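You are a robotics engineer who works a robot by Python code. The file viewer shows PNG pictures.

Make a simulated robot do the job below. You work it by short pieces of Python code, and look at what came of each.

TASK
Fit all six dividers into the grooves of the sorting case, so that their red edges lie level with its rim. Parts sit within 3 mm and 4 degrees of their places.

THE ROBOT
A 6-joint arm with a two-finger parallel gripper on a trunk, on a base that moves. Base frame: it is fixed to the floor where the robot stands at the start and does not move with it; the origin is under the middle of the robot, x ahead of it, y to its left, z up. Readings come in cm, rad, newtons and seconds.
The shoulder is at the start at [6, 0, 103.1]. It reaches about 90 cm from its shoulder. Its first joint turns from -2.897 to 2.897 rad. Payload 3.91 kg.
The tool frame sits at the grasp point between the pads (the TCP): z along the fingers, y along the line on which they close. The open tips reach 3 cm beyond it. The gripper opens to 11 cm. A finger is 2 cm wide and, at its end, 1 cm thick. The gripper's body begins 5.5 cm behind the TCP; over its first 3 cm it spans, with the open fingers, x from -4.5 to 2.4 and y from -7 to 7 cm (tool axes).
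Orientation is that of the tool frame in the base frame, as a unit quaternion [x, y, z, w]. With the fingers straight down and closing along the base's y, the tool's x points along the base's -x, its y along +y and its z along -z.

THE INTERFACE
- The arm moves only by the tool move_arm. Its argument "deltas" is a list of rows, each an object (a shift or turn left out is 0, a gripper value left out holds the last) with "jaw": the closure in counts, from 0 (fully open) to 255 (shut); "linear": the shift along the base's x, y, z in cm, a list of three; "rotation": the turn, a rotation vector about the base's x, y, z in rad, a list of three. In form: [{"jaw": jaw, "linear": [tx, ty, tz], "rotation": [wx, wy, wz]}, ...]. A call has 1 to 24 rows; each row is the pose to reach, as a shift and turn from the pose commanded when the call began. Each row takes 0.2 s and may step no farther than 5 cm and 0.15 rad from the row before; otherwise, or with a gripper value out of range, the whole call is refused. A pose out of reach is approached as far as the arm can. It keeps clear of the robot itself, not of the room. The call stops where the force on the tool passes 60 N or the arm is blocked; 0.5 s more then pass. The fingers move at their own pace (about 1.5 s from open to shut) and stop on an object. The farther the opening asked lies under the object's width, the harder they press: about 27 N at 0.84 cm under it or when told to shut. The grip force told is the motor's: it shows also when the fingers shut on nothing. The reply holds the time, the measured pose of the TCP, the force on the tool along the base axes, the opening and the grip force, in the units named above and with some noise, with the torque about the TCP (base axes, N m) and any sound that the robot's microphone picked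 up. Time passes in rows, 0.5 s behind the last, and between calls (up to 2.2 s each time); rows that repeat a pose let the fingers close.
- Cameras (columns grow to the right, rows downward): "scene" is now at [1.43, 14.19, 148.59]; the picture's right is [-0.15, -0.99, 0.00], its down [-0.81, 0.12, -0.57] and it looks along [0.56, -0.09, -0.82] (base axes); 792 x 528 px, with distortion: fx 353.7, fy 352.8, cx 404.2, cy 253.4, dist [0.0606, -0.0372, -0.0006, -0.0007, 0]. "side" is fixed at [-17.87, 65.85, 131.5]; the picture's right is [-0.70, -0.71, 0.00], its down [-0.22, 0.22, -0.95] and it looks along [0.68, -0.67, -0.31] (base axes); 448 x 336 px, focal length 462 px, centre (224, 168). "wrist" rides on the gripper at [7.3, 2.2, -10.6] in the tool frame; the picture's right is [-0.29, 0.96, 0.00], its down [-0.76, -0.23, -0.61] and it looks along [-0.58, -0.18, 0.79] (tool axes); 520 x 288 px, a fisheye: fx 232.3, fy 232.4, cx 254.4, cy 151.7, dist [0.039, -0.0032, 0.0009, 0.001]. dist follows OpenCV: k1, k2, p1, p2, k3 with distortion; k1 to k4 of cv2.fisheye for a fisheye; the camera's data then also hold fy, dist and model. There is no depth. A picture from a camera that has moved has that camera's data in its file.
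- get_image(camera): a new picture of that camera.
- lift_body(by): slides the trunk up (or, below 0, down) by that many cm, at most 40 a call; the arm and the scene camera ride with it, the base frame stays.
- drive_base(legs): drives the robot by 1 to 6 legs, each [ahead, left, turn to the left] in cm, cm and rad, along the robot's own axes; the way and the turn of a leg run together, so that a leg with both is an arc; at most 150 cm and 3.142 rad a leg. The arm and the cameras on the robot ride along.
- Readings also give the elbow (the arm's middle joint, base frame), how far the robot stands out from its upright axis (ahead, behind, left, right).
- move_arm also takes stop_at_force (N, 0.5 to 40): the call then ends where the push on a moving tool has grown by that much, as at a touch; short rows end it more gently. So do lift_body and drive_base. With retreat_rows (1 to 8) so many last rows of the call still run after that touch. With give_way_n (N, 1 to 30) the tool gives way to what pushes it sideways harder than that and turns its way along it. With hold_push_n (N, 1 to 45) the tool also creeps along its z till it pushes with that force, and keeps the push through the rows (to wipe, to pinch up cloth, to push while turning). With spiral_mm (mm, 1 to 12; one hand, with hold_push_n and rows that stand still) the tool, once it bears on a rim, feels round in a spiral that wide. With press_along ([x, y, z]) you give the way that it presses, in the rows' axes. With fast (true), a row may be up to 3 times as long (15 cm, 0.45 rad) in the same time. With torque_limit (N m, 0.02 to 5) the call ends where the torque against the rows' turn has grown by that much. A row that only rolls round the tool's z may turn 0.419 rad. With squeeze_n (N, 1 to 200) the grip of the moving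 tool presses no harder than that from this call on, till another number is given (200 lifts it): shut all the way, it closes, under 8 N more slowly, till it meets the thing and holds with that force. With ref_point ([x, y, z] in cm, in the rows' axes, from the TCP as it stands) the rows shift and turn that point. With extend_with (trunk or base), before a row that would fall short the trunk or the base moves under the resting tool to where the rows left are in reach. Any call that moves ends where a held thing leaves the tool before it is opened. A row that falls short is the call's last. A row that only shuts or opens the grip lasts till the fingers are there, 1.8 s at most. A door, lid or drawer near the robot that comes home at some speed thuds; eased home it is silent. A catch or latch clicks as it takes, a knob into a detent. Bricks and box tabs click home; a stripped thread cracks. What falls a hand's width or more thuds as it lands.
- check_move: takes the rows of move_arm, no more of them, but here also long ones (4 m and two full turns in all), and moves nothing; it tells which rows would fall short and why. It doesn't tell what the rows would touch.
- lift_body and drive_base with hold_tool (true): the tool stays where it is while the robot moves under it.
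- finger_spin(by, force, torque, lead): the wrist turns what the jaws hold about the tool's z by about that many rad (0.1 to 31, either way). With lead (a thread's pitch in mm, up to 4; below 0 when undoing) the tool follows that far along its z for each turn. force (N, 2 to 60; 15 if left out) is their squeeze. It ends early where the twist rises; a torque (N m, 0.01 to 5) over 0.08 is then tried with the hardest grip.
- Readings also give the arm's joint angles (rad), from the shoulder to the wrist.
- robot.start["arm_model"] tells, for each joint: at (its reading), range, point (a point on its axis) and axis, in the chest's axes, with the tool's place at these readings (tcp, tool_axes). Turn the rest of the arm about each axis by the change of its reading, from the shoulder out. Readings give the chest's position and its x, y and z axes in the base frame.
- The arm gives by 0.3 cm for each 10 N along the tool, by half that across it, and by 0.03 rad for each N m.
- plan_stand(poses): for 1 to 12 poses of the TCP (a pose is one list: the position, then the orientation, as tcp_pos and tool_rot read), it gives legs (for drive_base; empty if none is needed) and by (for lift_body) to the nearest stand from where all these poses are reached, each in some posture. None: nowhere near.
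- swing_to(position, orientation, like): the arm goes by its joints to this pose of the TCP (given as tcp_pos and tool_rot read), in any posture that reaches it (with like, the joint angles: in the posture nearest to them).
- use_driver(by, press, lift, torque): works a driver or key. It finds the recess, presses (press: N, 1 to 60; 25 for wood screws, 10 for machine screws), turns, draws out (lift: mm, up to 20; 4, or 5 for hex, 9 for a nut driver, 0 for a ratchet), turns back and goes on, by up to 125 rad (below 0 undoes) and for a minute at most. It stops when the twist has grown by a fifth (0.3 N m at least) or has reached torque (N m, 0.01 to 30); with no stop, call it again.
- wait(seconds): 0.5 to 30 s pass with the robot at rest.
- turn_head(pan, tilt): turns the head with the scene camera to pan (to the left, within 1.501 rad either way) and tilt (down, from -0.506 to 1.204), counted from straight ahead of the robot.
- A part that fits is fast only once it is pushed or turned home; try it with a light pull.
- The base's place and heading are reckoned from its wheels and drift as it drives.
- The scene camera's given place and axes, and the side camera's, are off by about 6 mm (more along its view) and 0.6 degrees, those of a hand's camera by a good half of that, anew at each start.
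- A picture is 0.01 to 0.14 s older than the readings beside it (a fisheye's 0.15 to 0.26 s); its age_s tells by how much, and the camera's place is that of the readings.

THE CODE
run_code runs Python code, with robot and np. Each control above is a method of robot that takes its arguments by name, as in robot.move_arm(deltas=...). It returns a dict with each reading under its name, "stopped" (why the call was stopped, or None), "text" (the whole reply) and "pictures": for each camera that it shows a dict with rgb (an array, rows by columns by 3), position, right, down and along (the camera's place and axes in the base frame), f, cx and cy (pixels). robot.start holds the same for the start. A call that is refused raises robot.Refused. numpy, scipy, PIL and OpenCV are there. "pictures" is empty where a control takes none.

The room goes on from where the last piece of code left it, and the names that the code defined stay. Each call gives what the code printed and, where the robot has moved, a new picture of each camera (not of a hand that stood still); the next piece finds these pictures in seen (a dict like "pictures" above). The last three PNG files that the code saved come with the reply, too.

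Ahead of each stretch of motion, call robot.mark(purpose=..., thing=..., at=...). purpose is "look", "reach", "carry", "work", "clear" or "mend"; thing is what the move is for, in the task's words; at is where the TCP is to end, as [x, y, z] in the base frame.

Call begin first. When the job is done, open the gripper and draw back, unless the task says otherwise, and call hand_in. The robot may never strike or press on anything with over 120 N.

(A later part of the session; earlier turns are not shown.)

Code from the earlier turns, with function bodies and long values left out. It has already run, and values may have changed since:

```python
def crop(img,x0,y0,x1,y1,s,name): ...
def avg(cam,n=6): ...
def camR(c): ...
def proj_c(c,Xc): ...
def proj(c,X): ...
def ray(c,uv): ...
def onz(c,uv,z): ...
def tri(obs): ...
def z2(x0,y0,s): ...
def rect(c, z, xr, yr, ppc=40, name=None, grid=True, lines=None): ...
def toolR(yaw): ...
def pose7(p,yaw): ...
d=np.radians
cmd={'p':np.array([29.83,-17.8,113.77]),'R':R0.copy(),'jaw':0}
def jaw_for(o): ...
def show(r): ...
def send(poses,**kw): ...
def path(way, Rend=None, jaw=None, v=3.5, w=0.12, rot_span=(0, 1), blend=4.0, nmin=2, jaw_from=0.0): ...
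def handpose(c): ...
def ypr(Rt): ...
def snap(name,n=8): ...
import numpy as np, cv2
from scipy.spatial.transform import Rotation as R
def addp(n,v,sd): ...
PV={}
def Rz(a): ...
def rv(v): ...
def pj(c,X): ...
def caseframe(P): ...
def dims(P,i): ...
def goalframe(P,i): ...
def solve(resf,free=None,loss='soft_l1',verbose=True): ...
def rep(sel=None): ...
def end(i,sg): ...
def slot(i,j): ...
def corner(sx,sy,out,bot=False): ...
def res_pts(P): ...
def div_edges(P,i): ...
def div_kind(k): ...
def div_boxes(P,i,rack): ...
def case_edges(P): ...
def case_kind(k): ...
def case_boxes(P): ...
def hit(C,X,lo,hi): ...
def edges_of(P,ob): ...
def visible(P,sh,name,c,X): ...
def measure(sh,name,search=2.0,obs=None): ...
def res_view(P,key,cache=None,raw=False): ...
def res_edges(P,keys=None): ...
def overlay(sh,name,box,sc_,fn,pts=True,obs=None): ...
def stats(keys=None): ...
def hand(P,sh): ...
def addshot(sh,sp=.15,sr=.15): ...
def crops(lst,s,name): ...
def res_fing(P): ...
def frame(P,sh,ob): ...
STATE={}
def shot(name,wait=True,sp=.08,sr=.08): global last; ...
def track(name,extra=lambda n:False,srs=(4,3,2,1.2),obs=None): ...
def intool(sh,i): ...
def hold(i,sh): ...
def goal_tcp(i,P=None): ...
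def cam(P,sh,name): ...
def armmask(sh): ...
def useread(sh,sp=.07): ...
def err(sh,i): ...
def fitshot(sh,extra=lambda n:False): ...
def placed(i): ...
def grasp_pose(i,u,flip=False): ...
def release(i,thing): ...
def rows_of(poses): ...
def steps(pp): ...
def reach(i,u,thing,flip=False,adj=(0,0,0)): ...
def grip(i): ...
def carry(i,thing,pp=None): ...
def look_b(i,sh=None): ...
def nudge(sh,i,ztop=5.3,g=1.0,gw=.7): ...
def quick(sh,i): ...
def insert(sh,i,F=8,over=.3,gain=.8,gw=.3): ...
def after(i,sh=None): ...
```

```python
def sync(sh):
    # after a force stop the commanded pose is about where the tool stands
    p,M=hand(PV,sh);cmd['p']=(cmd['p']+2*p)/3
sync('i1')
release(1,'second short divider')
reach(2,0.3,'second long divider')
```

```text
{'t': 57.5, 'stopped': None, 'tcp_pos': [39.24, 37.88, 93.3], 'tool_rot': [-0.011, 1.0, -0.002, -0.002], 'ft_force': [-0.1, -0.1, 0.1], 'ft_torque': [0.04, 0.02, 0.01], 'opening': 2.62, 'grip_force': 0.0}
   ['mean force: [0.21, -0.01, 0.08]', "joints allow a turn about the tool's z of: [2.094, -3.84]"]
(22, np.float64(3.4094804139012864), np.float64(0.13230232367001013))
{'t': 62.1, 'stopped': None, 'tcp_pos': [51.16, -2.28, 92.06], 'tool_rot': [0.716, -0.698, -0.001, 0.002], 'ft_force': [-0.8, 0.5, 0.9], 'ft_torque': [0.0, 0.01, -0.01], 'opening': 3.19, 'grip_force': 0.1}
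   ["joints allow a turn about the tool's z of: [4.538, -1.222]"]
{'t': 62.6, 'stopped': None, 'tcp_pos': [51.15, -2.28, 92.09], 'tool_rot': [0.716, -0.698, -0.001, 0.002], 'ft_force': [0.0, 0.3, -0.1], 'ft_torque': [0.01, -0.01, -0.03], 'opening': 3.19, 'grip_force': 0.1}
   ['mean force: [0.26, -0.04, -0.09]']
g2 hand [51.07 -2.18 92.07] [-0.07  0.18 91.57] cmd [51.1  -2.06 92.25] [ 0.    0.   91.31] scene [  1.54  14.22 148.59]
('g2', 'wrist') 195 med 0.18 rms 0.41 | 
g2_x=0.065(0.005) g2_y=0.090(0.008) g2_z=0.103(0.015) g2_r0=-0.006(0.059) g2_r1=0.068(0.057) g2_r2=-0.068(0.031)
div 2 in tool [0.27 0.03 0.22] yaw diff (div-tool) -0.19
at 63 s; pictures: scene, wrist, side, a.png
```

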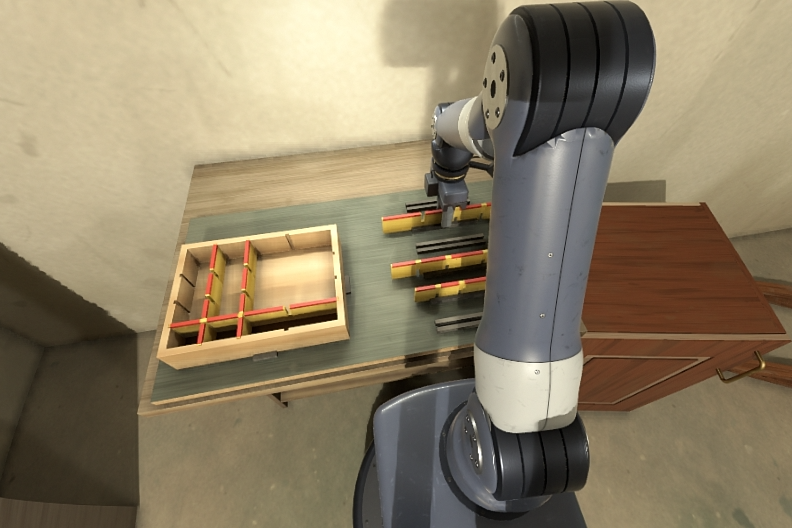

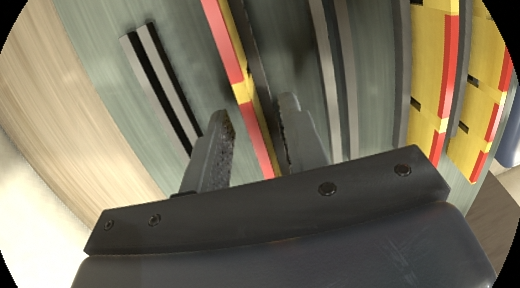

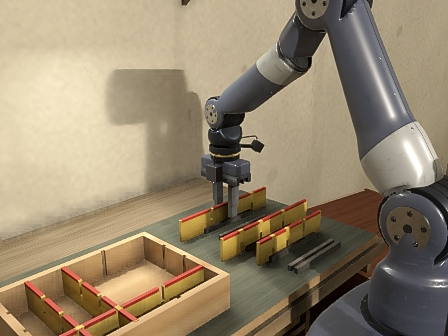

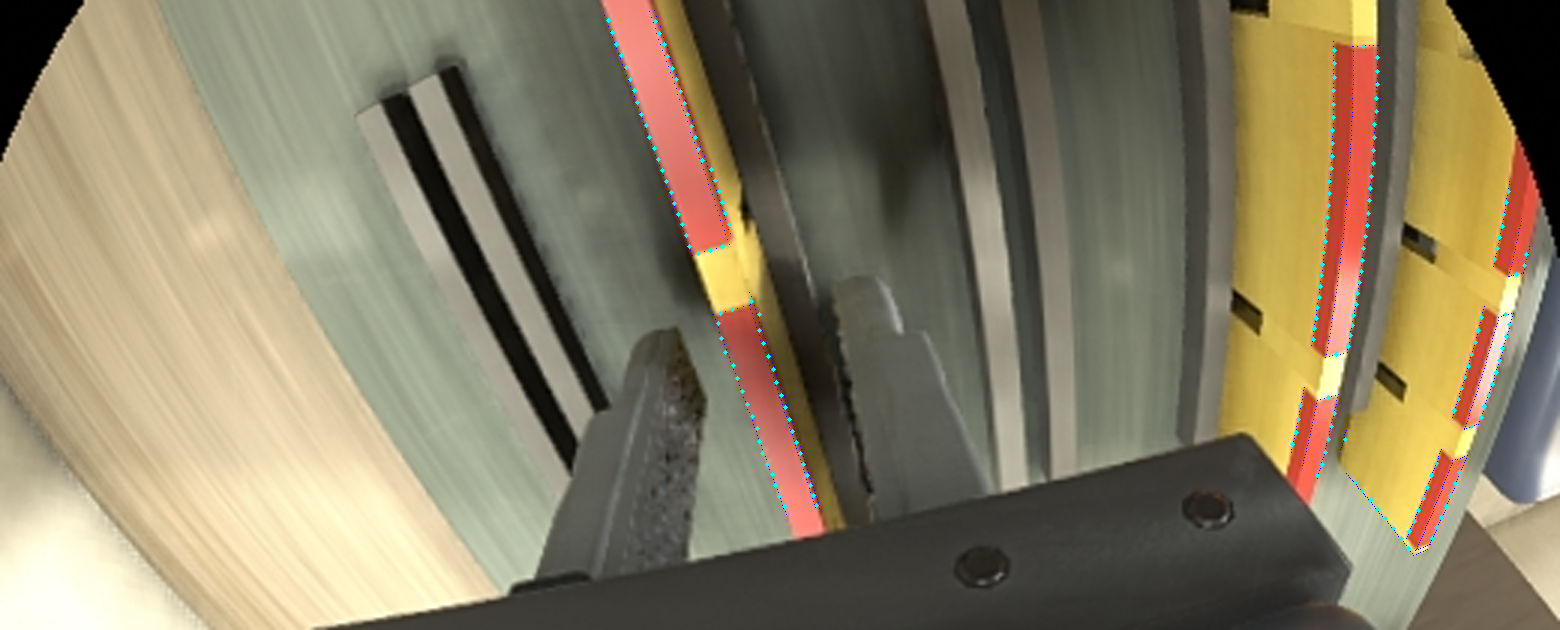

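```python
grip(2)
gp,gM=goal_tcp(2);print(gp,ypr(gM));c0=cmd['p'].copy()
robot.mark(purpose='carry',thing='second long divider',at=[float(v) for v in gp])
pp=path([c0+[0,0,9.0],c0+[-.6,1.8,9.6]],Rz(d(-22))@cmd['R'],v=3,w=.145,rot_span=(.55,1),blend=3);print(steps(pp))
r=send(pp)
c0=cmd['p'].copy();M0=cmd['R'].copy()
wv=R.from_matrix(gM@M0.T).as_rotvec();print(wv);assert wv[2]<0
pos=[p for p,M,j in path([gp+[0,0,9],gp+[0,0,5.8]],None,nmin=24,blend=4)]
u=np.array([.35,.7]+[1]*18+[.7,.4,.15,0]);u=np.cumsum(u)/u.sum()
pp=[(p,R.from_rotvec(wv*t).as_matrix()@M0,None) for p,t in zip(pos,u)]
print(np.array([np.r_[p,ypr(M)] for p,M,j in pp])[-8:])
carry(2,'second long divider',pp)
```

```text
{'t': 63.6, 'stopped': None, 'tcp_pos': [51.16, -2.12, 92.27], 'tool_rot': [0.716, -0.698, -0.002, 0.002], 'ft_force': [0.5, 0.3, 0.1], 'ft_torque': [0.0, 0.0, 0.02], 'opening': 0.53, 'grip_force': 27.2}
   ['mean force: [0.21, 0.08, 0.23]', "joints allow a turn about the tool's z of: [4.538, -1.222]"]
c2 hand [51.19 -2.12 92.21] [-0.07  0.27 91.49] cmd [51.1  -2.06 92.25] [ 0.    0.   91.31] scene [  1.54  14.22 148.59]
('c2', 'wrist') 166 med 0.13 rms 0.37 | 
c2_x=-0.097(0.005) c2_y=0.083(0.008) c2_z=-0.007(0.016) c2_r0=0.032(0.059) c2_r1=0.013(0.057) c2_r2=-0.045(0.032)
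div 2 in tool [ 0.33 -0.01  0.26] yaw diff (div-tool) -0.13
k2 [ 0.33 -0.01  0.26] [ 0.28 -0.04  0.13]
[36.72 34.99 93.32] [  0.04   0.   -88.71]
(8, np.float64(1.7301476287982496), np.float64(0.14221201312546386))
{'t': 65.6, 'stopped': None, 'tcp_pos': [50.56, -0.43, 101.92], 'tool_rot': [-0.569, 0.822, 0.002, 0.0], 'ft_force': [-0.6, -0.2, -0.6], 'ft_torque': [-0.03, 0.01, 0.01], 'opening': 0.53, 'grip_force': 26.7}
   ["joints allow a turn about the tool's z of: [4.189, -1.745]"]
[ 0.    0.   -2.76]
[[ 39.26  28.49 102.23   0.03   0.01 -55.63]
 [ 38.46  30.54 102.26   0.03   0.01 -63.41]
 [ 37.72  32.42 102.19   0.03   0.01 -71.2 ]
 [ 37.16  33.86 101.65   0.03   0.   -78.98]
 [ 36.84  34.67 100.72   0.03   0.   -84.43]
 [ 36.74  34.93  99.85   0.04   0.   -87.54]
 [ 36.72  34.98  99.3    0.04   0.   -88.71]
 [ 36.72  34.99  99.12   0.04   0.   -88.71]]
goal [36.72 34.99 93.32] [  0.04   0.   -88.71]
(24, np.float64(2.205085450231302), np.float64(0.1358662175408847))
{'t': 70.8, 'stopped': None, 'tcp_pos': [36.75, 34.93, 99.09], 'tool_rot': [0.697, 0.717, 0.003, 0.0], 'ft_force': [0.1, -0.1, 0.1], 'ft_torque': [-0.01, 0.01, 0.03], 'opening': 0.53, 'grip_force': 27.2}
   ["joints allow a turn about the tool's z of: [0.524, -5.411]"]
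{'t': 71.3, 'stopped': None, 'tcp_pos': [36.79, 34.94, 99.12], 'tool_rot': [0.696, 0.718, 0.003, 0.0], 'ft_force': [-0.8, 0.1, 0.1], 'ft_torque': [-0.02, 0.02, 0.0], 'opening': 0.53, 'grip_force': 26.5}
   ['mean force: [-0.1, 0.05, -0.09]']
b2 hand [36.62 34.93 98.94] [  0.25  -0.41 -88.17] cmd [36.72 34.99 99.12] [  0.04   0.   -88.71] scene [  1.49  14.34 148.57]
('b2', 'wrist') 415 med 0.21 rms 0.41 | 
b2_x=-0.003(0.010) b2_y=0.048(0.008) b2_z=0.007(0.008) b2_r0=-0.076(0.057) b2_r1=-0.121(0.054) b2_r2=0.016(0.023) b2_sx=0.000(0.030) b2_sy=0.000(0.030) b2_sz=0.000(0.030)
div 2 offset base [-0.1  -0.01  5.63] rot deg [ 0.13 -0.53  0.56] | bottom ends (along,across,up) [ 0.   -0.19  5.66] [0.   0.08 5.61]
('b2', 'wrist') 414 med 0.22 rms 0.42 | ('b2', 'scene') 332 med 0.14 rms 0.28 | ('b2', 'side') 387 med 0.11 rms 0.24 | 
div 2 offset base [-0.09 -0.01  5.69] rot deg [ 0.18 -0.48  0.49] | bottom ends (along,across,up) [-0.01 -0.16  5.73] [-0.01  0.07  5.65]
n 16946 median|r| 0.22 rms 0.63
cx=38.241(0.021) cy=35.336(0.022) ca=1.276(0.032) k2x=0.313(0.019) k2y=0.004(0.010) k2z=0.255(0.081) k2rx=0.003(0.096) k2ry=-0.044(0.073) k2rz=0.037(0.058)
div 3 offset base [0.01 0.02 0.05] rot deg [ 0.38 -0.09 -0.06] | bottom ends (along,across,up) [0.02 0.07 0.03] [0.02 0.04 0.07]
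div 6 offset base [ 0.   -0.    0.05] rot deg [-0.14  0.06 -0.17] | bottom ends (along,across,up) [0.02 0.04 0.02] [ 0.02 -0.05  0.08]
div 1 offset base [ 0.   -0.01  0.04] rot deg [-0.1  -0.02  0.  ] | bottom ends (along,across,up) [ 0.01 -0.02  0.04] [ 0.01 -0.01  0.05]
div 2 offset base [-0.07 -0.02  5.68] rot deg [ 0.17 -0.44  0.48] | bottom ends (along,across,up) [ 0.   -0.15  5.72] [0.   0.09 5.64]
at 71 s; pictures: scene, wrist, side, a.png, b.png, c.png
```

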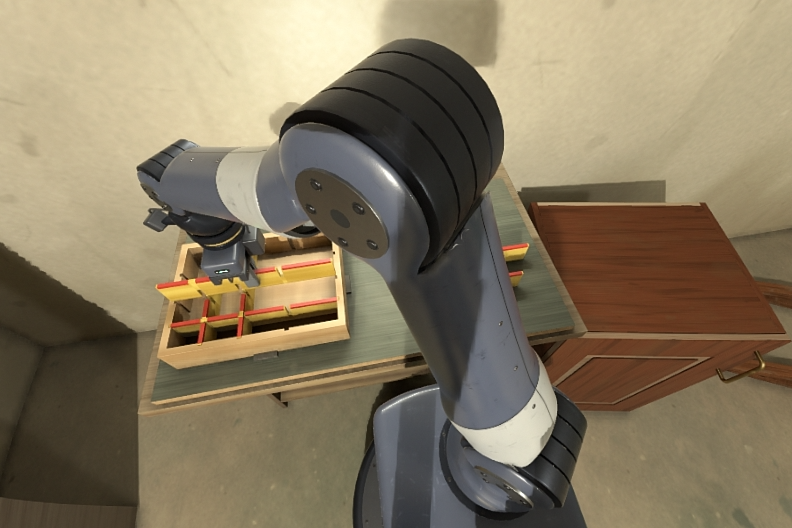

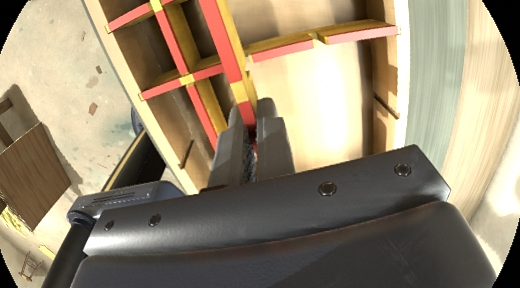

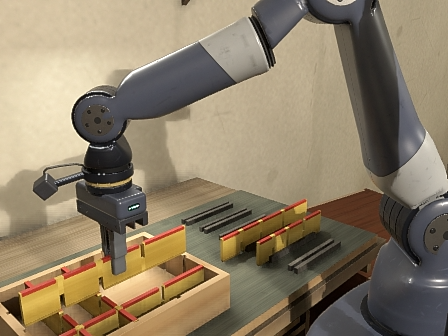

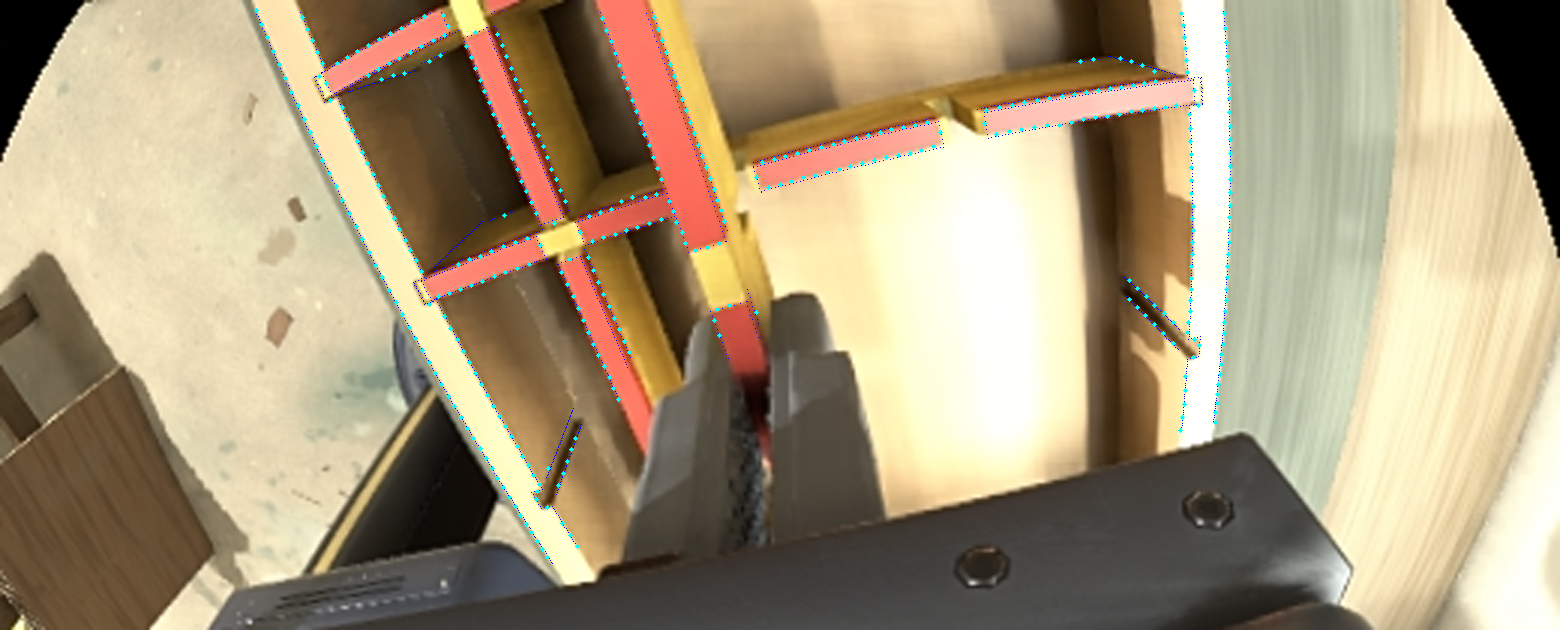

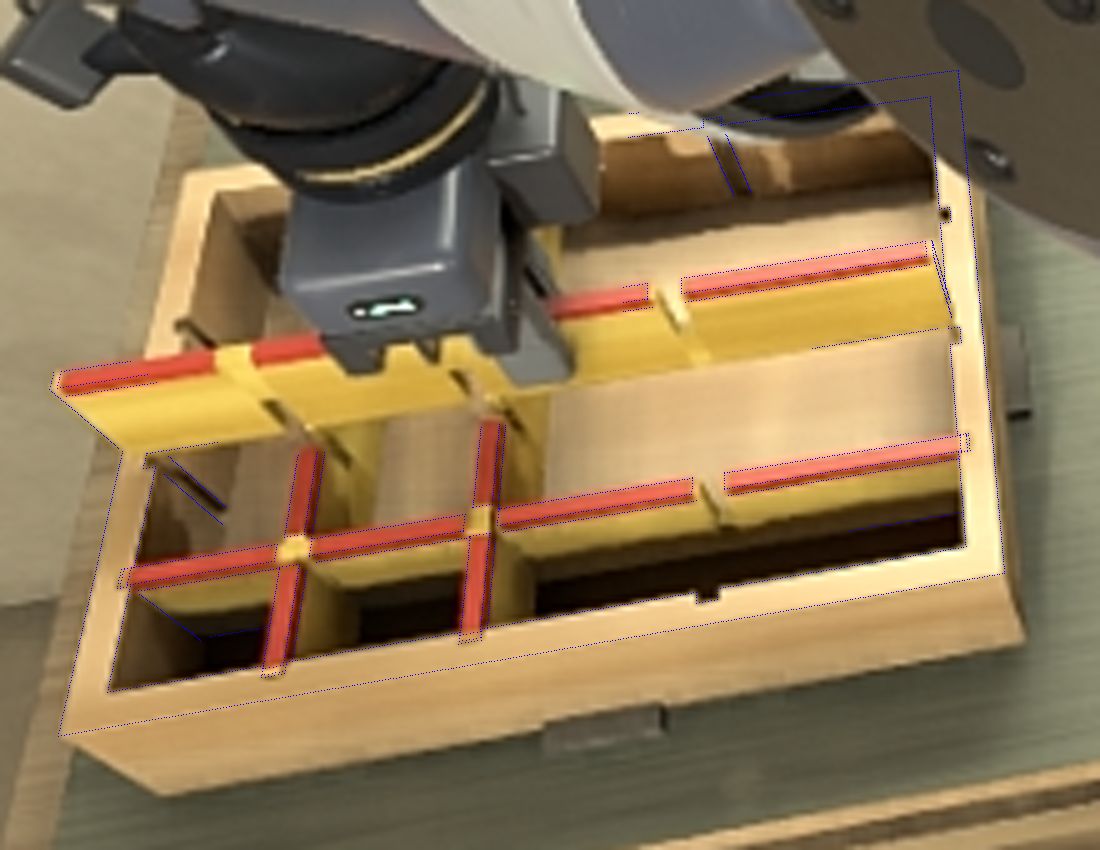

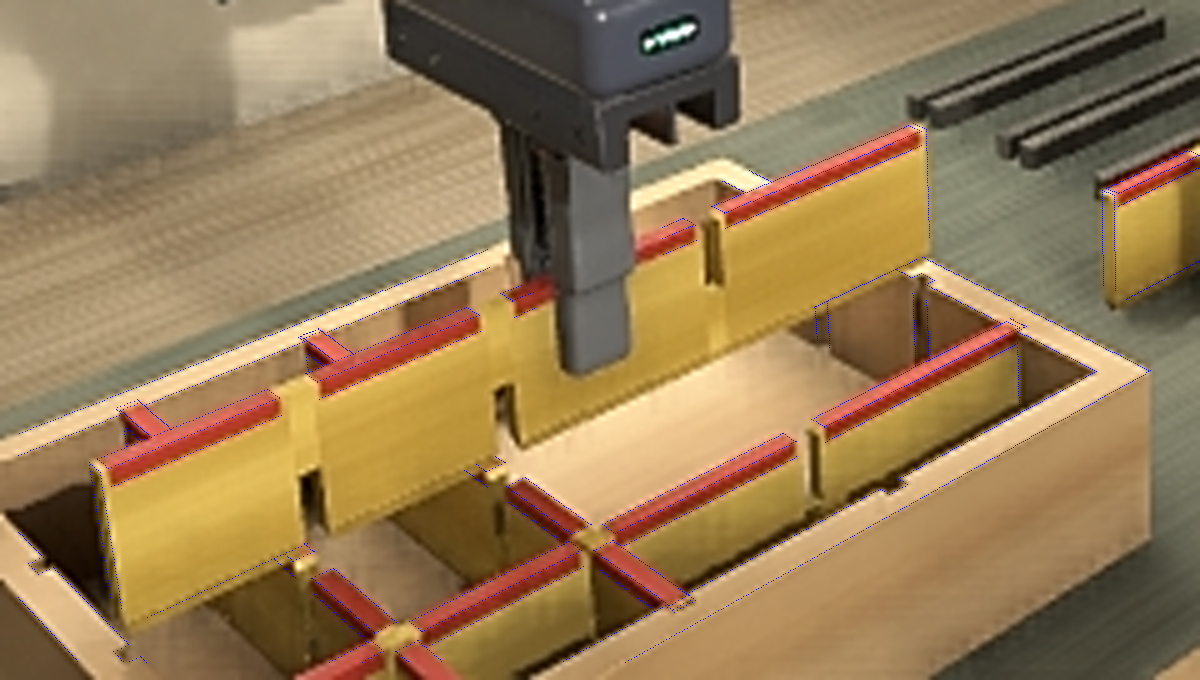

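```python
r=insert('b2',2,gw=.8);after(2)
```

```text
div 2 offset base [-0.07 -0.02  5.68] rot deg [ 0.17 -0.44  0.48] | bottom ends (along,across,up) [ 0.   -0.15  5.72] [0.   0.09 5.64]
{'t': 75.3, 'stopped': "stopped in row 16: the force on the tool changed by as much as was asked; the commanded pose now lies on the row's line, as far along as the tool got", 'tcp_pos': [36.76, 35.01, 93.45], 'tool_rot': [0.701, 0.713, -0.001, -0.001], 'ft_force': [0.5, 0.7, 0.4], 'ft_torque': [0.06, -0.01, 0.03], 'opening': 0.53, 'grip_force': 27.4}
   ["joints allow a turn about the tool's z of: [0.524, -5.411]", "stopped in row 16: the force on the tool changed by as much as was asked; the commanded pose now lies on the row's line, as far along as the tool got"]
{'t': 75.8, 'stopped': None, 'tcp_pos': [36.77, 35.0, 93.46], 'tool_rot': [0.7, 0.714, -0.001, -0.001], 'ft_force': [-0.8, -0.6, -0.1], 'ft_torque': [0.01, 0.05, -0.02], 'opening': 0.53, 'grip_force': 27.1}
   ['mean force: [-0.23, 0.17, -0.27]']
i2 hand [36.77 35.07 93.47] [ -0.06   0.06 -88.91] cmd [36.76 35.01 93.45] [ -0.     0.16 -89.03] scene [  1.49  14.35 148.57]
('i2', 'wrist') 507 med 0.15 rms 0.24 | 
i2_x=-0.052(0.005) i2_y=-0.062(0.003) i2_z=-0.060(0.005) i2_r0=-0.028(0.051) i2_r1=-0.073(0.038) i2_r2=-0.030(0.019) i2_sx=0.000(0.030) i2_sy=0.000(0.030) i2_sz=0.000(0.030)
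('i2', 'wrist') 507 med 0.14 rms 0.24 | ('i2', 'scene') 303 med 0.11 rms 0.26 | ('i2', 'side') 397 med 0.11 rms 0.21 | 
div 2 offset base [-0.02  0.02  0.12] rot deg [-0.17 -0.03 -0.24] | bottom ends (along,across,up) [-0.    0.04  0.08] [-0.   -0.07  0.16]
at 76 s; pictures: scene, wrist, side, a.png, b.png, c.png
```

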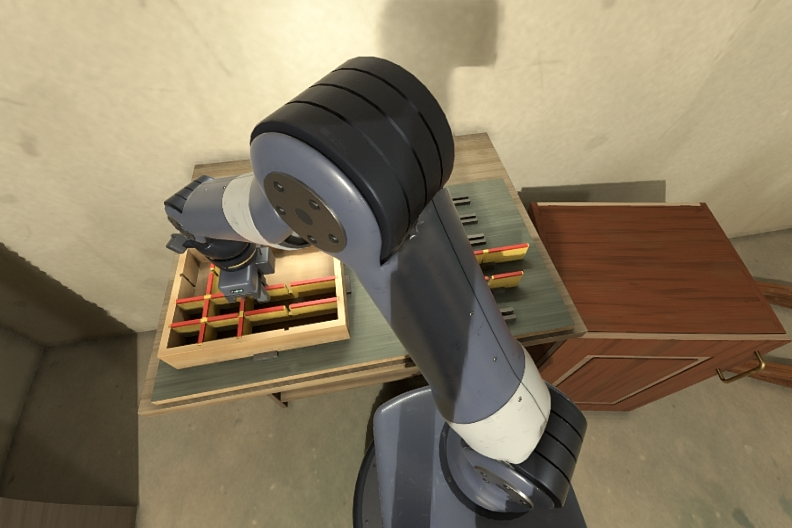

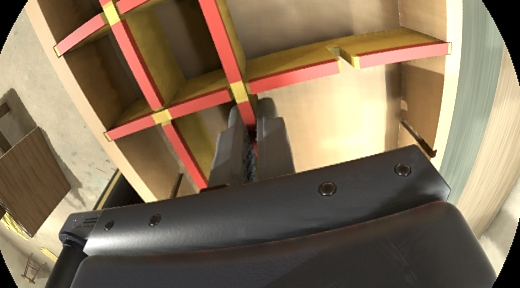

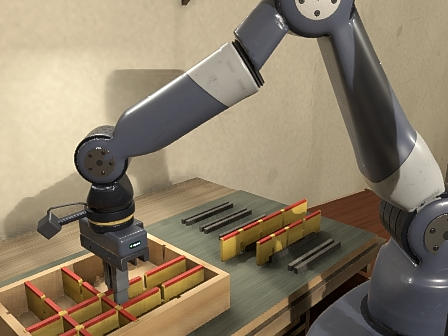

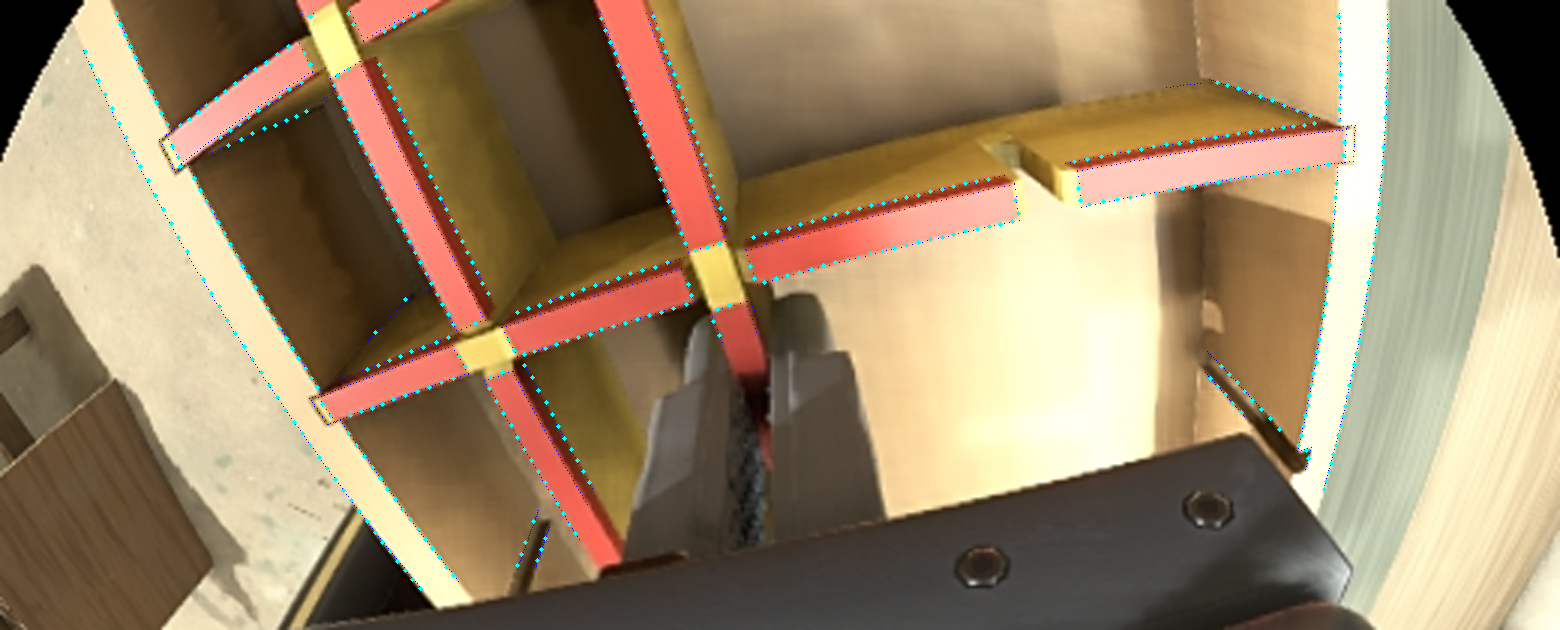

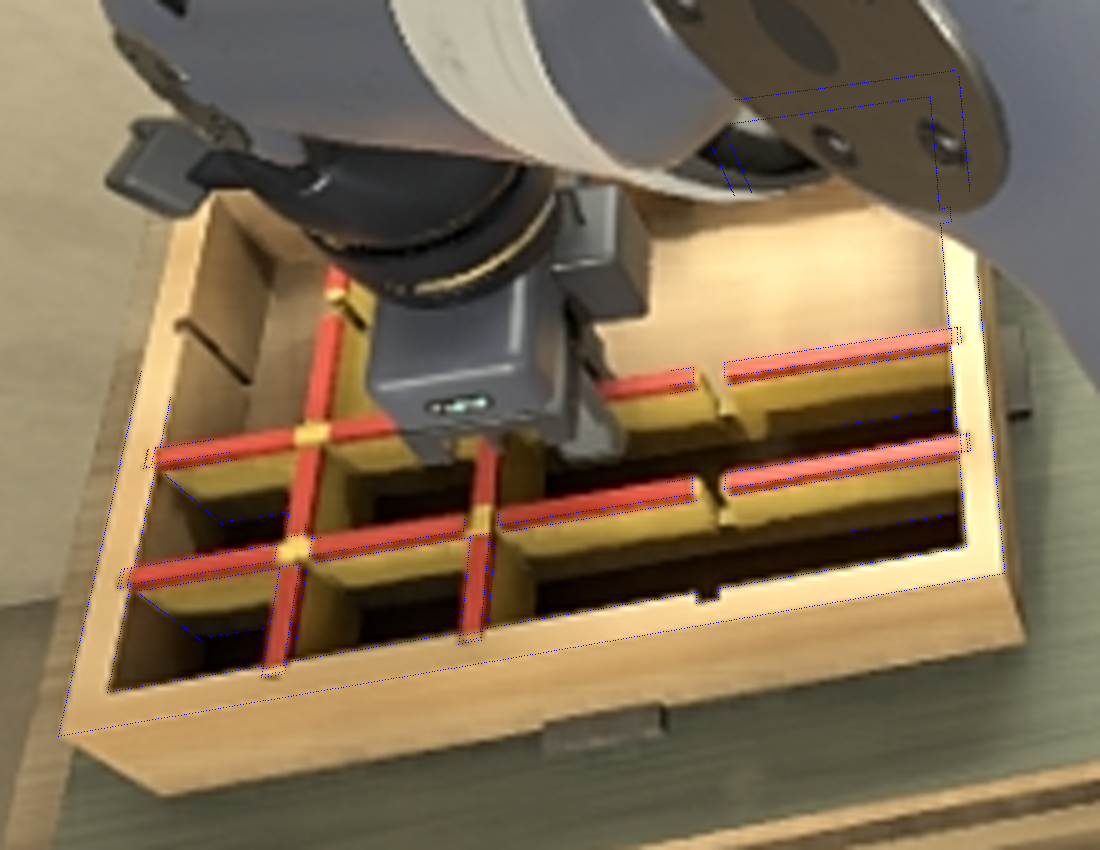

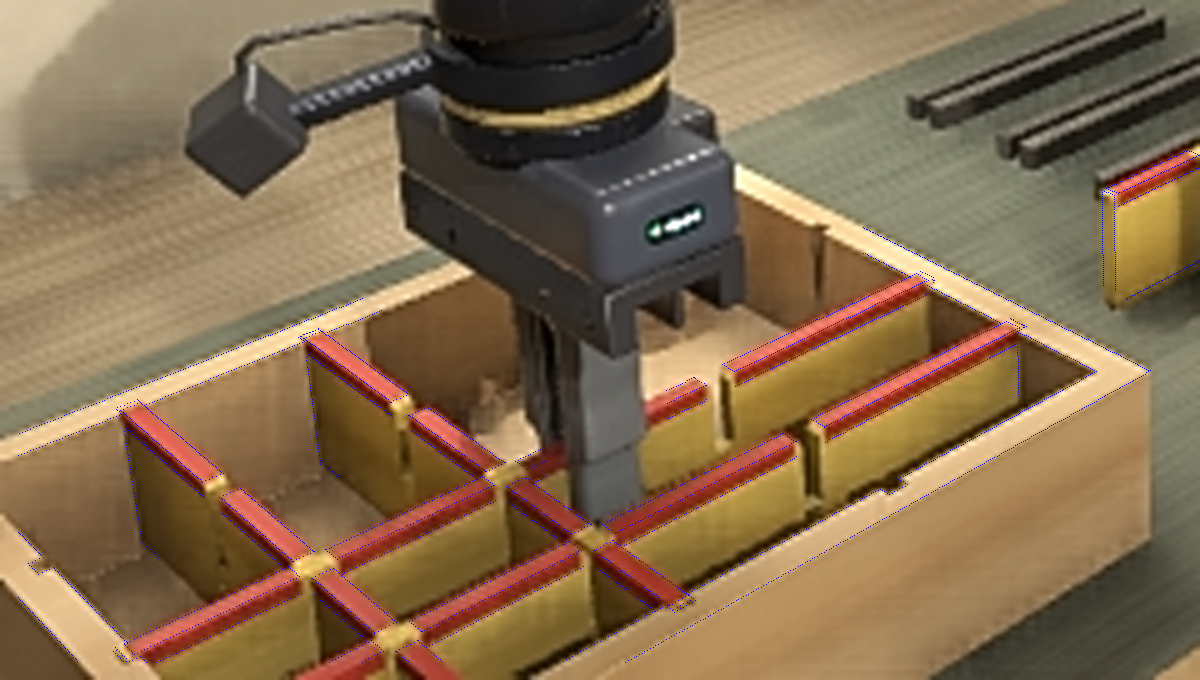

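```python
sync('i2')
release(2,'second long divider')
reach(5,1.1,'third short divider')
```

```text
{'t': 76.9, 'stopped': None, 'tcp_pos': [36.74, 34.84, 93.48], 'tool_rot': [0.701, 0.713, -0.002, 0.0], 'ft_force': [0.1, 0.7, -1.3], 'ft_torque': [0.01, 0.0, -0.02], 'opening': 2.62, 'grip_force': 0.1}
   ['mean force: [0.15, -0.03, -0.02]', "joints allow a turn about the tool's z of: [0.524, -5.411]"]
(18, np.float64(3.9784199895399124), np.float64(0.0006142548450584562))
{'t': 80.9, 'stopped': None, 'tcp_pos': [32.98, -4.16, 92.31], 'tool_rot': [0.698, 0.716, -0.001, 0.001], 'ft_force': [-0.1, -0.5, 0.1], 'ft_torque': [0.0, -0.01, -0.03], 'opening': 3.21, 'grip_force': 0.1}
   ["joints allow a turn about the tool's z of: [1.571, -4.363]"]
{'t': 81.4, 'stopped': None, 'tcp_pos': [32.99, -4.16, 92.34], 'tool_rot': [0.698, 0.716, -0.001, 0.001], 'ft_force': [0.3, -0.2, 0.5], 'ft_torque': [-0.03, -0.03, -0.01], 'opening': 3.21, 'grip_force': 0.0}
   ['mean force: [0.29, -0.21, -0.41]']
g5 hand [33.28 -4.06 92.24] [ -0.16   0.06 -88.46] cmd [33.13 -3.93 92.25] [  0.    -0.   -88.73] scene [  1.46  14.21 148.59]
('g5', 'wrist') 141 med 0.18 rms 0.39 | 
g5_x=-0.139(0.004) g5_y=-0.013(0.006) g5_z=0.014(0.012) g5_r0=0.052(0.074) g5_r1=-0.001(0.076) g5_r2=-0.004(0.046)
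div 5 in tool [ 1.24 -0.    0.34] yaw diff (div-tool) -0.26
at 81 s; pictures: scene, wrist, side, a.png
```

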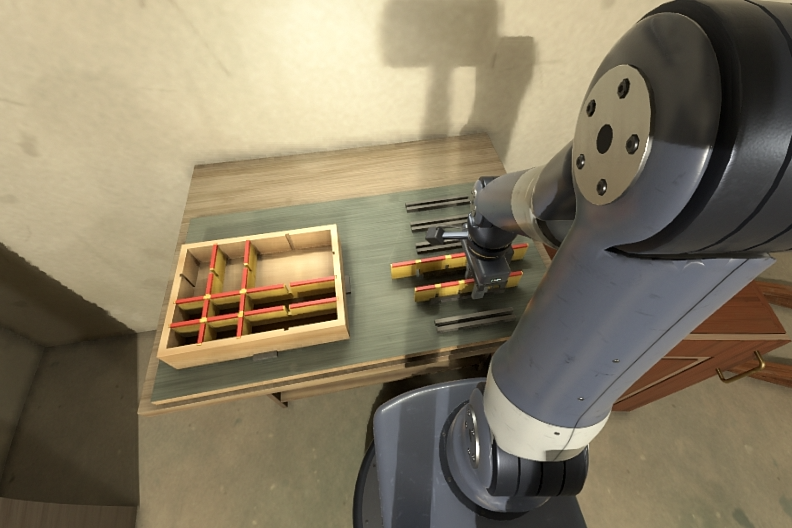

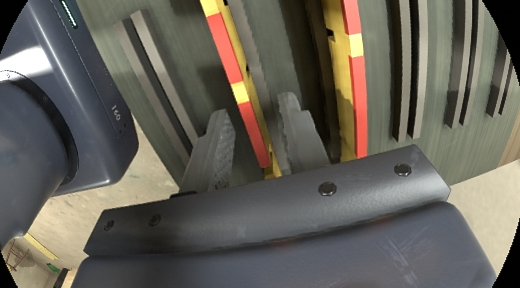

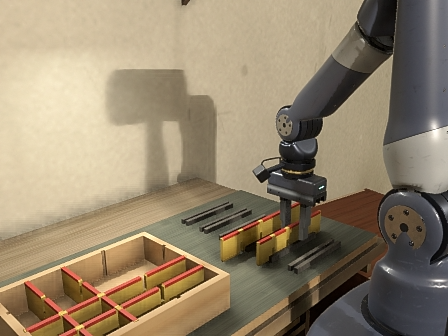

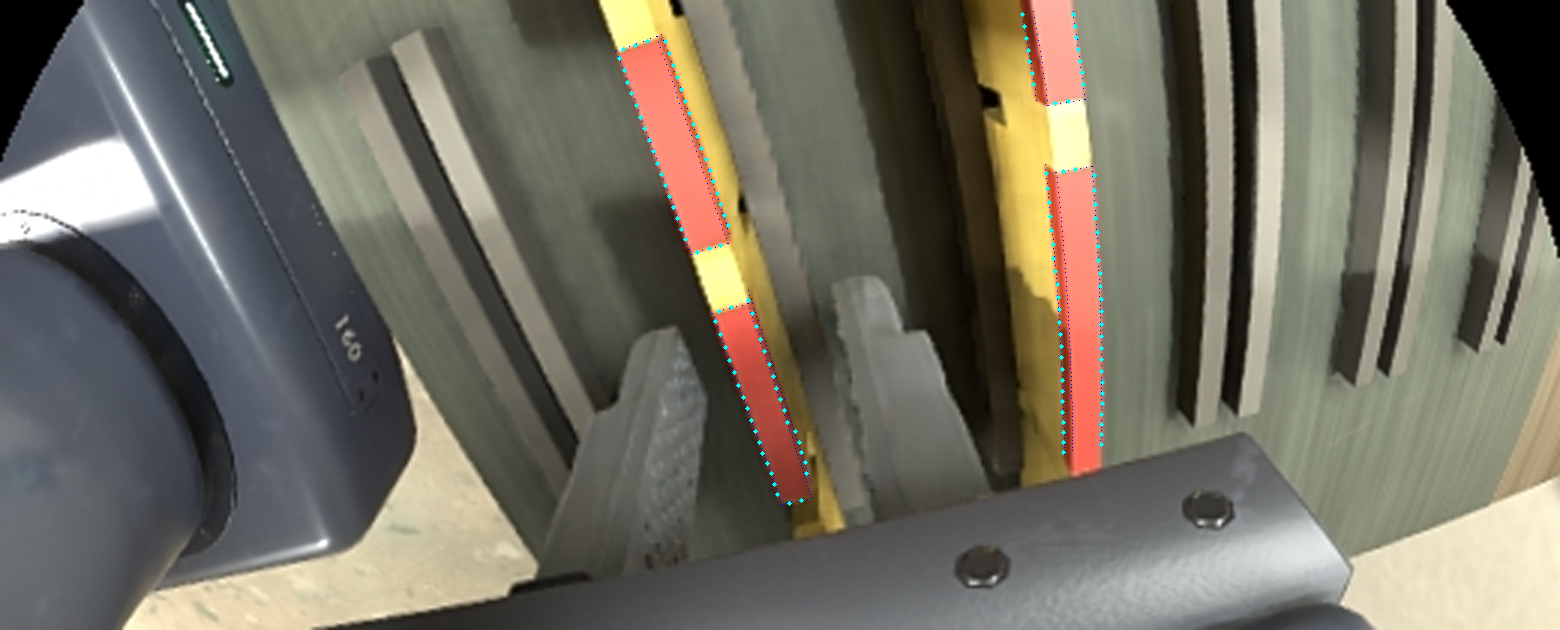

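```python
grip(5)
carry(5,'third short divider')
```

```text
{'t': 82.6, 'stopped': None, 'tcp_pos': [33.08, -4.11, 92.43], 'tool_rot': [0.698, 0.716, -0.001, 0.001], 'ft_force': [0.0, 0.4, 0.6], 'ft_torque': [-0.05, -0.01, 0.02], 'opening': 0.53, 'grip_force': 27.0}
   ['mean force: [-0.34, -0.1, 0.16]', "joints allow a turn about the tool's z of: [1.571, -4.363]"]
c5 hand [33.13 -4.08 92.16] [ -0.18   0.08 -88.35] cmd [33.13 -3.93 92.25] [  0.    -0.   -88.73] scene [  1.46  14.21 148.59]
('c5', 'wrist') 110 med 0.18 rms 0.25 | 
c5_x=0.015(0.005) c5_y=-0.052(0.006) c5_z=0.106(0.014) c5_r0=0.009(0.078) c5_r1=0.022(0.077) c5_r2=-0.112(0.051)
div 5 in tool [ 1.3  -0.01  0.34] yaw diff (div-tool) -0.26
k5 [ 1.3  -0.01  0.34] [-0.11  0.17  0.26]
goal [39.65 30.39 93.38] [ 0.   -0.17  1.28]
(23, np.float64(2.650301909692273), np.float64(0.12474445887356252))
{'t': 87.7, 'stopped': None, 'tcp_pos': [39.51, 30.29, 98.95], 'tool_rot': [-0.009, 1.0, 0.0, 0.0], 'ft_force': [-0.3, 0.7, -0.8], 'ft_torque': [0.0, -0.03, 0.03], 'opening': 0.53, 'grip_force': 26.7}
   ["joints allow a turn about the tool's z of: [2.269, -3.665]"]
{'t': 88.2, 'stopped': None, 'tcp_pos': [39.52, 30.29, 98.97], 'tool_rot': [-0.009, 1.0, 0.0, 0.0], 'ft_force': [-0.5, -0.3, 0.4], 'ft_torque': [0.02, 0.01, -0.03], 'opening': 0.53, 'grip_force': 27.1}
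   ['mean force: [-0.01, -0.04, -0.12]']
b5 hand [39.53 30.36 98.99] [ 0.01 -0.08  1.09] cmd [39.65 30.39 99.08] [ 0.   -0.17  1.28] scene [  1.49  14.33 148.58]
('b5', 'wrist') 599 med 0.18 rms 0.33 | 
b5_x=0.071(0.007) b5_y=-0.005(0.007) b5_z=0.058(0.006) b5_r0=-0.038(0.026) b5_r1=0.005(0.047) b5_r2=0.026(0.013) b5_sx=0.000(0.030) b5_sy=0.000(0.030) b5_sz=0.000(0.030)
div 5 offset base [-0.06 -0.03  5.67] rot deg [-0.04  0.09 -0.16] | bottom ends (along,across,up) [-0.07 -0.01  5.69] [-0.07 -0.06  5.66]
('b5', 'wrist') 600 med 0.17 rms 0.32 | ('b5', 'scene') 420 med 0.13 rms 0.26 | ('b5', 'side') 425 med 0.12 rms 0.27 | 
div 5 offset base [-0.05 -0.03  5.66] rot deg [-0.01  0.06 -0.19] | bottom ends (along,across,up) [-0.06  0.    5.67] [-0.06 -0.07  5.65]
n 20849 median|r| 0.22 rms 0.63
cx=38.238(0.019) cy=35.334(0.020) ca=1.270(0.030) k5x=1.297(0.017) k5y=-0.001(0.009) k5z=0.364(0.079) k5rx=-0.019(0.097) k5ry=0.129(0.102) k5rz=0.028(0.060)
div 3 offset base [0.01 0.02 0.05] rot deg [ 0.59 -0.07 -0.06] | bottom ends (along,across,up) [0.02 0.08 0.04] [0.02 0.06 0.07]
div 6 offset base [ 0.01 -0.01  0.05] rot deg [-0.14  0.1  -0.18] | bottom ends (along,across,up) [0.02 0.04 0.02] [ 0.02 -0.05  0.08]
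div 1 offset base [ 0.01 -0.01  0.05] rot deg [ 0.19 -0.    0.01] | bottom ends (along,across,up) [0.01 0.01 0.05] [0.01 0.01 0.05]
div 2 offset base [-0.01 -0.02  0.05] rot deg [ 0.01 -0.02 -0.08] | bottom ends (along,across,up) [0.02 0.01 0.05] [ 0.02 -0.03  0.05]
div 5 offset base [-0.05 -0.03  5.66] rot deg [-0.01  0.06 -0.18] | bottom ends (along,across,up) [-0.05 -0.    5.67] [-0.05 -0.07  5.65]
at 88 s; pictures: scene, wrist, side, a.png, b.png, c.png
```

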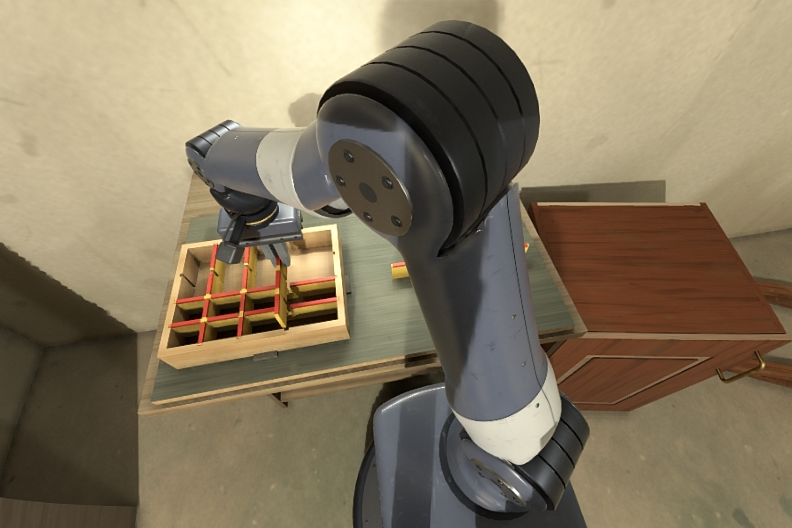

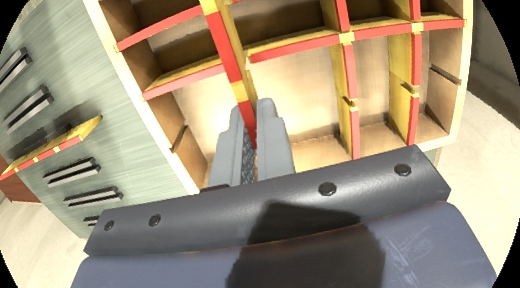

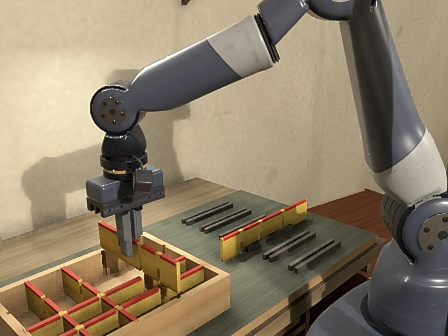

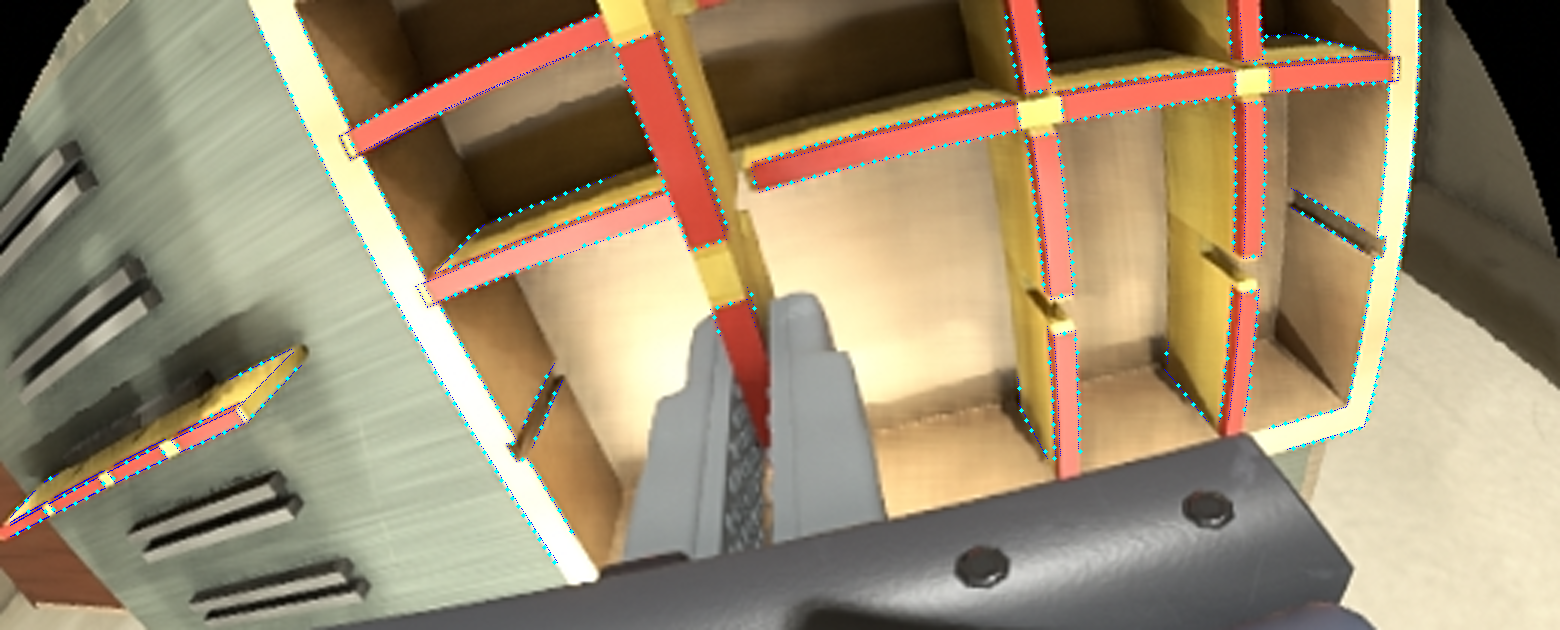

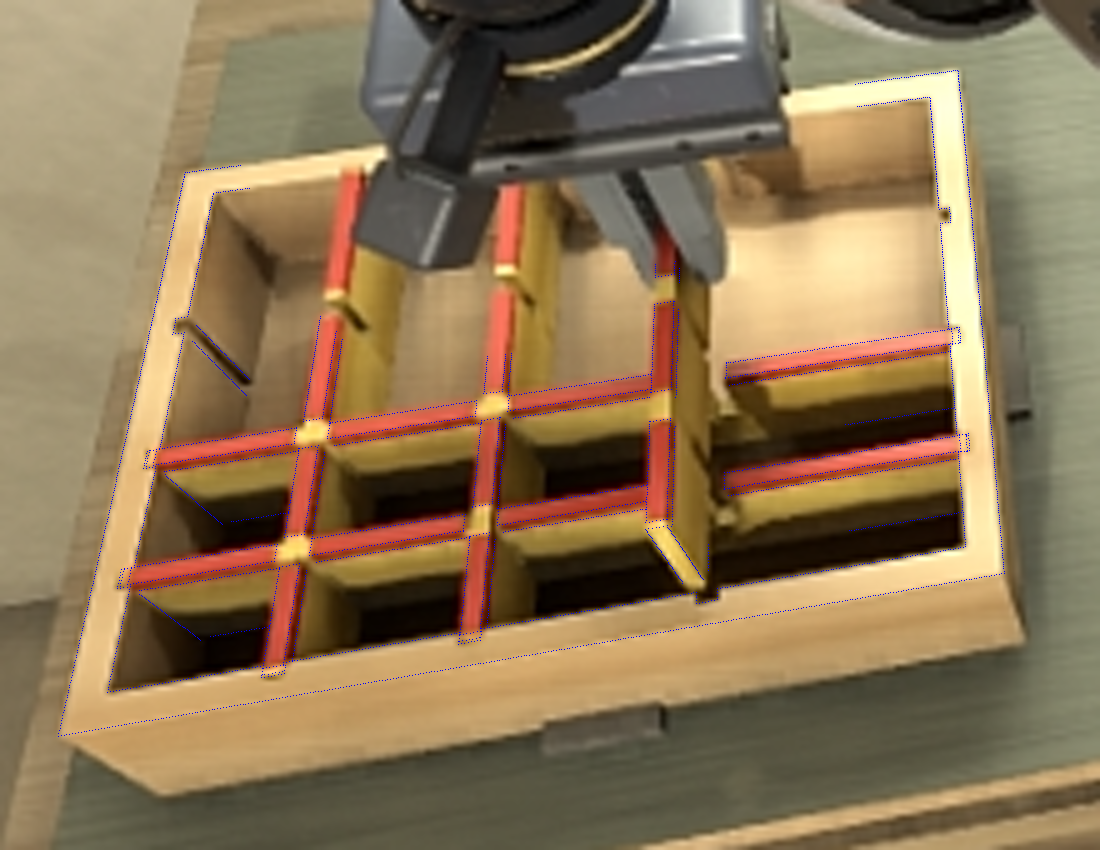

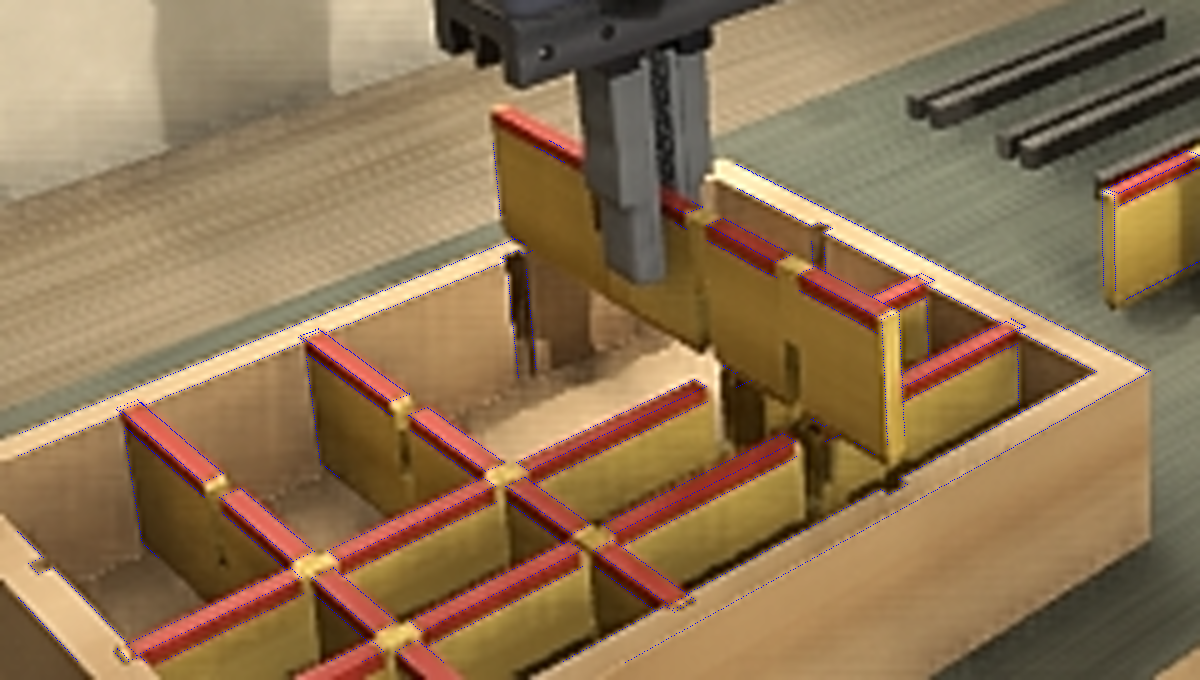

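```python
r=insert('b5',5,gain=.5,gw=.5);after(5)
```

```text
div 5 offset base [-0.05 -0.03  5.66] rot deg [-0.01  0.06 -0.18] | bottom ends (along,across,up) [-0.05 -0.    5.67] [-0.05 -0.07  5.65]
{'t': 92.2, 'stopped': "stopped in row 16: the force on the tool changed by as much as was asked; the commanded pose now lies on the row's line, as far along as the tool got", 'tcp_pos': [39.76, 30.31, 93.57], 'tool_rot': [-0.013, 1.0, -0.001, 0.001], 'ft_force': [-1.0, -0.6, -1.5], 'ft_torque': [0.0, -0.03, -0.06], 'opening': 0.53, 'grip_force': 27.0}
   ["joints allow a turn about the tool's z of: [2.269, -3.665]", "stopped in row 16: the force on the tool changed by as much as was asked; the commanded pose now lies on the row's line, as far along as the tool got"]
{'t': 92.7, 'stopped': None, 'tcp_pos': [39.76, 30.31, 93.57], 'tool_rot': [-0.013, 1.0, -0.001, 0.001], 'ft_force': [-0.3, 0.4, -0.4], 'ft_torque': [0.04, 0.02, -0.09], 'opening': 0.53, 'grip_force': 27.2}
   ['mean force: [-1.37, -0.14, -0.34]']
i5 hand [39.78 30.33 93.44] [-0.04 -0.04  1.52] cmd [39.76 30.31 93.57] [-0.11 -0.12  1.49] scene [  1.49  14.33 148.57]
('i5', 'wrist') 637 med 0.23 rms 0.42 | 
i5_x=-0.090(0.003) i5_y=0.006(0.004) i5_z=0.039(0.004) i5_r0=-0.060(0.020) i5_r1=-0.075(0.039) i5_r2=-0.058(0.014) i5_sx=0.000(0.030) i5_sy=0.000(0.030) i5_sz=0.000(0.030)
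('i5', 'wrist') 637 med 0.22 rms 0.42 | ('i5', 'scene') 411 med 0.16 rms 0.32 | ('i5', 'side') 411 med 0.12 rms 0.23 | 
div 5 offset base [ 0.05 -0.06  0.08] rot deg [-0.1   0.02  0.15] | bottom ends (along,across,up) [ 0.04 -0.1   0.09] [ 0.04 -0.04  0.08]
at 93 s; pictures: scene, wrist, side, a.png, b.png, c.png
```

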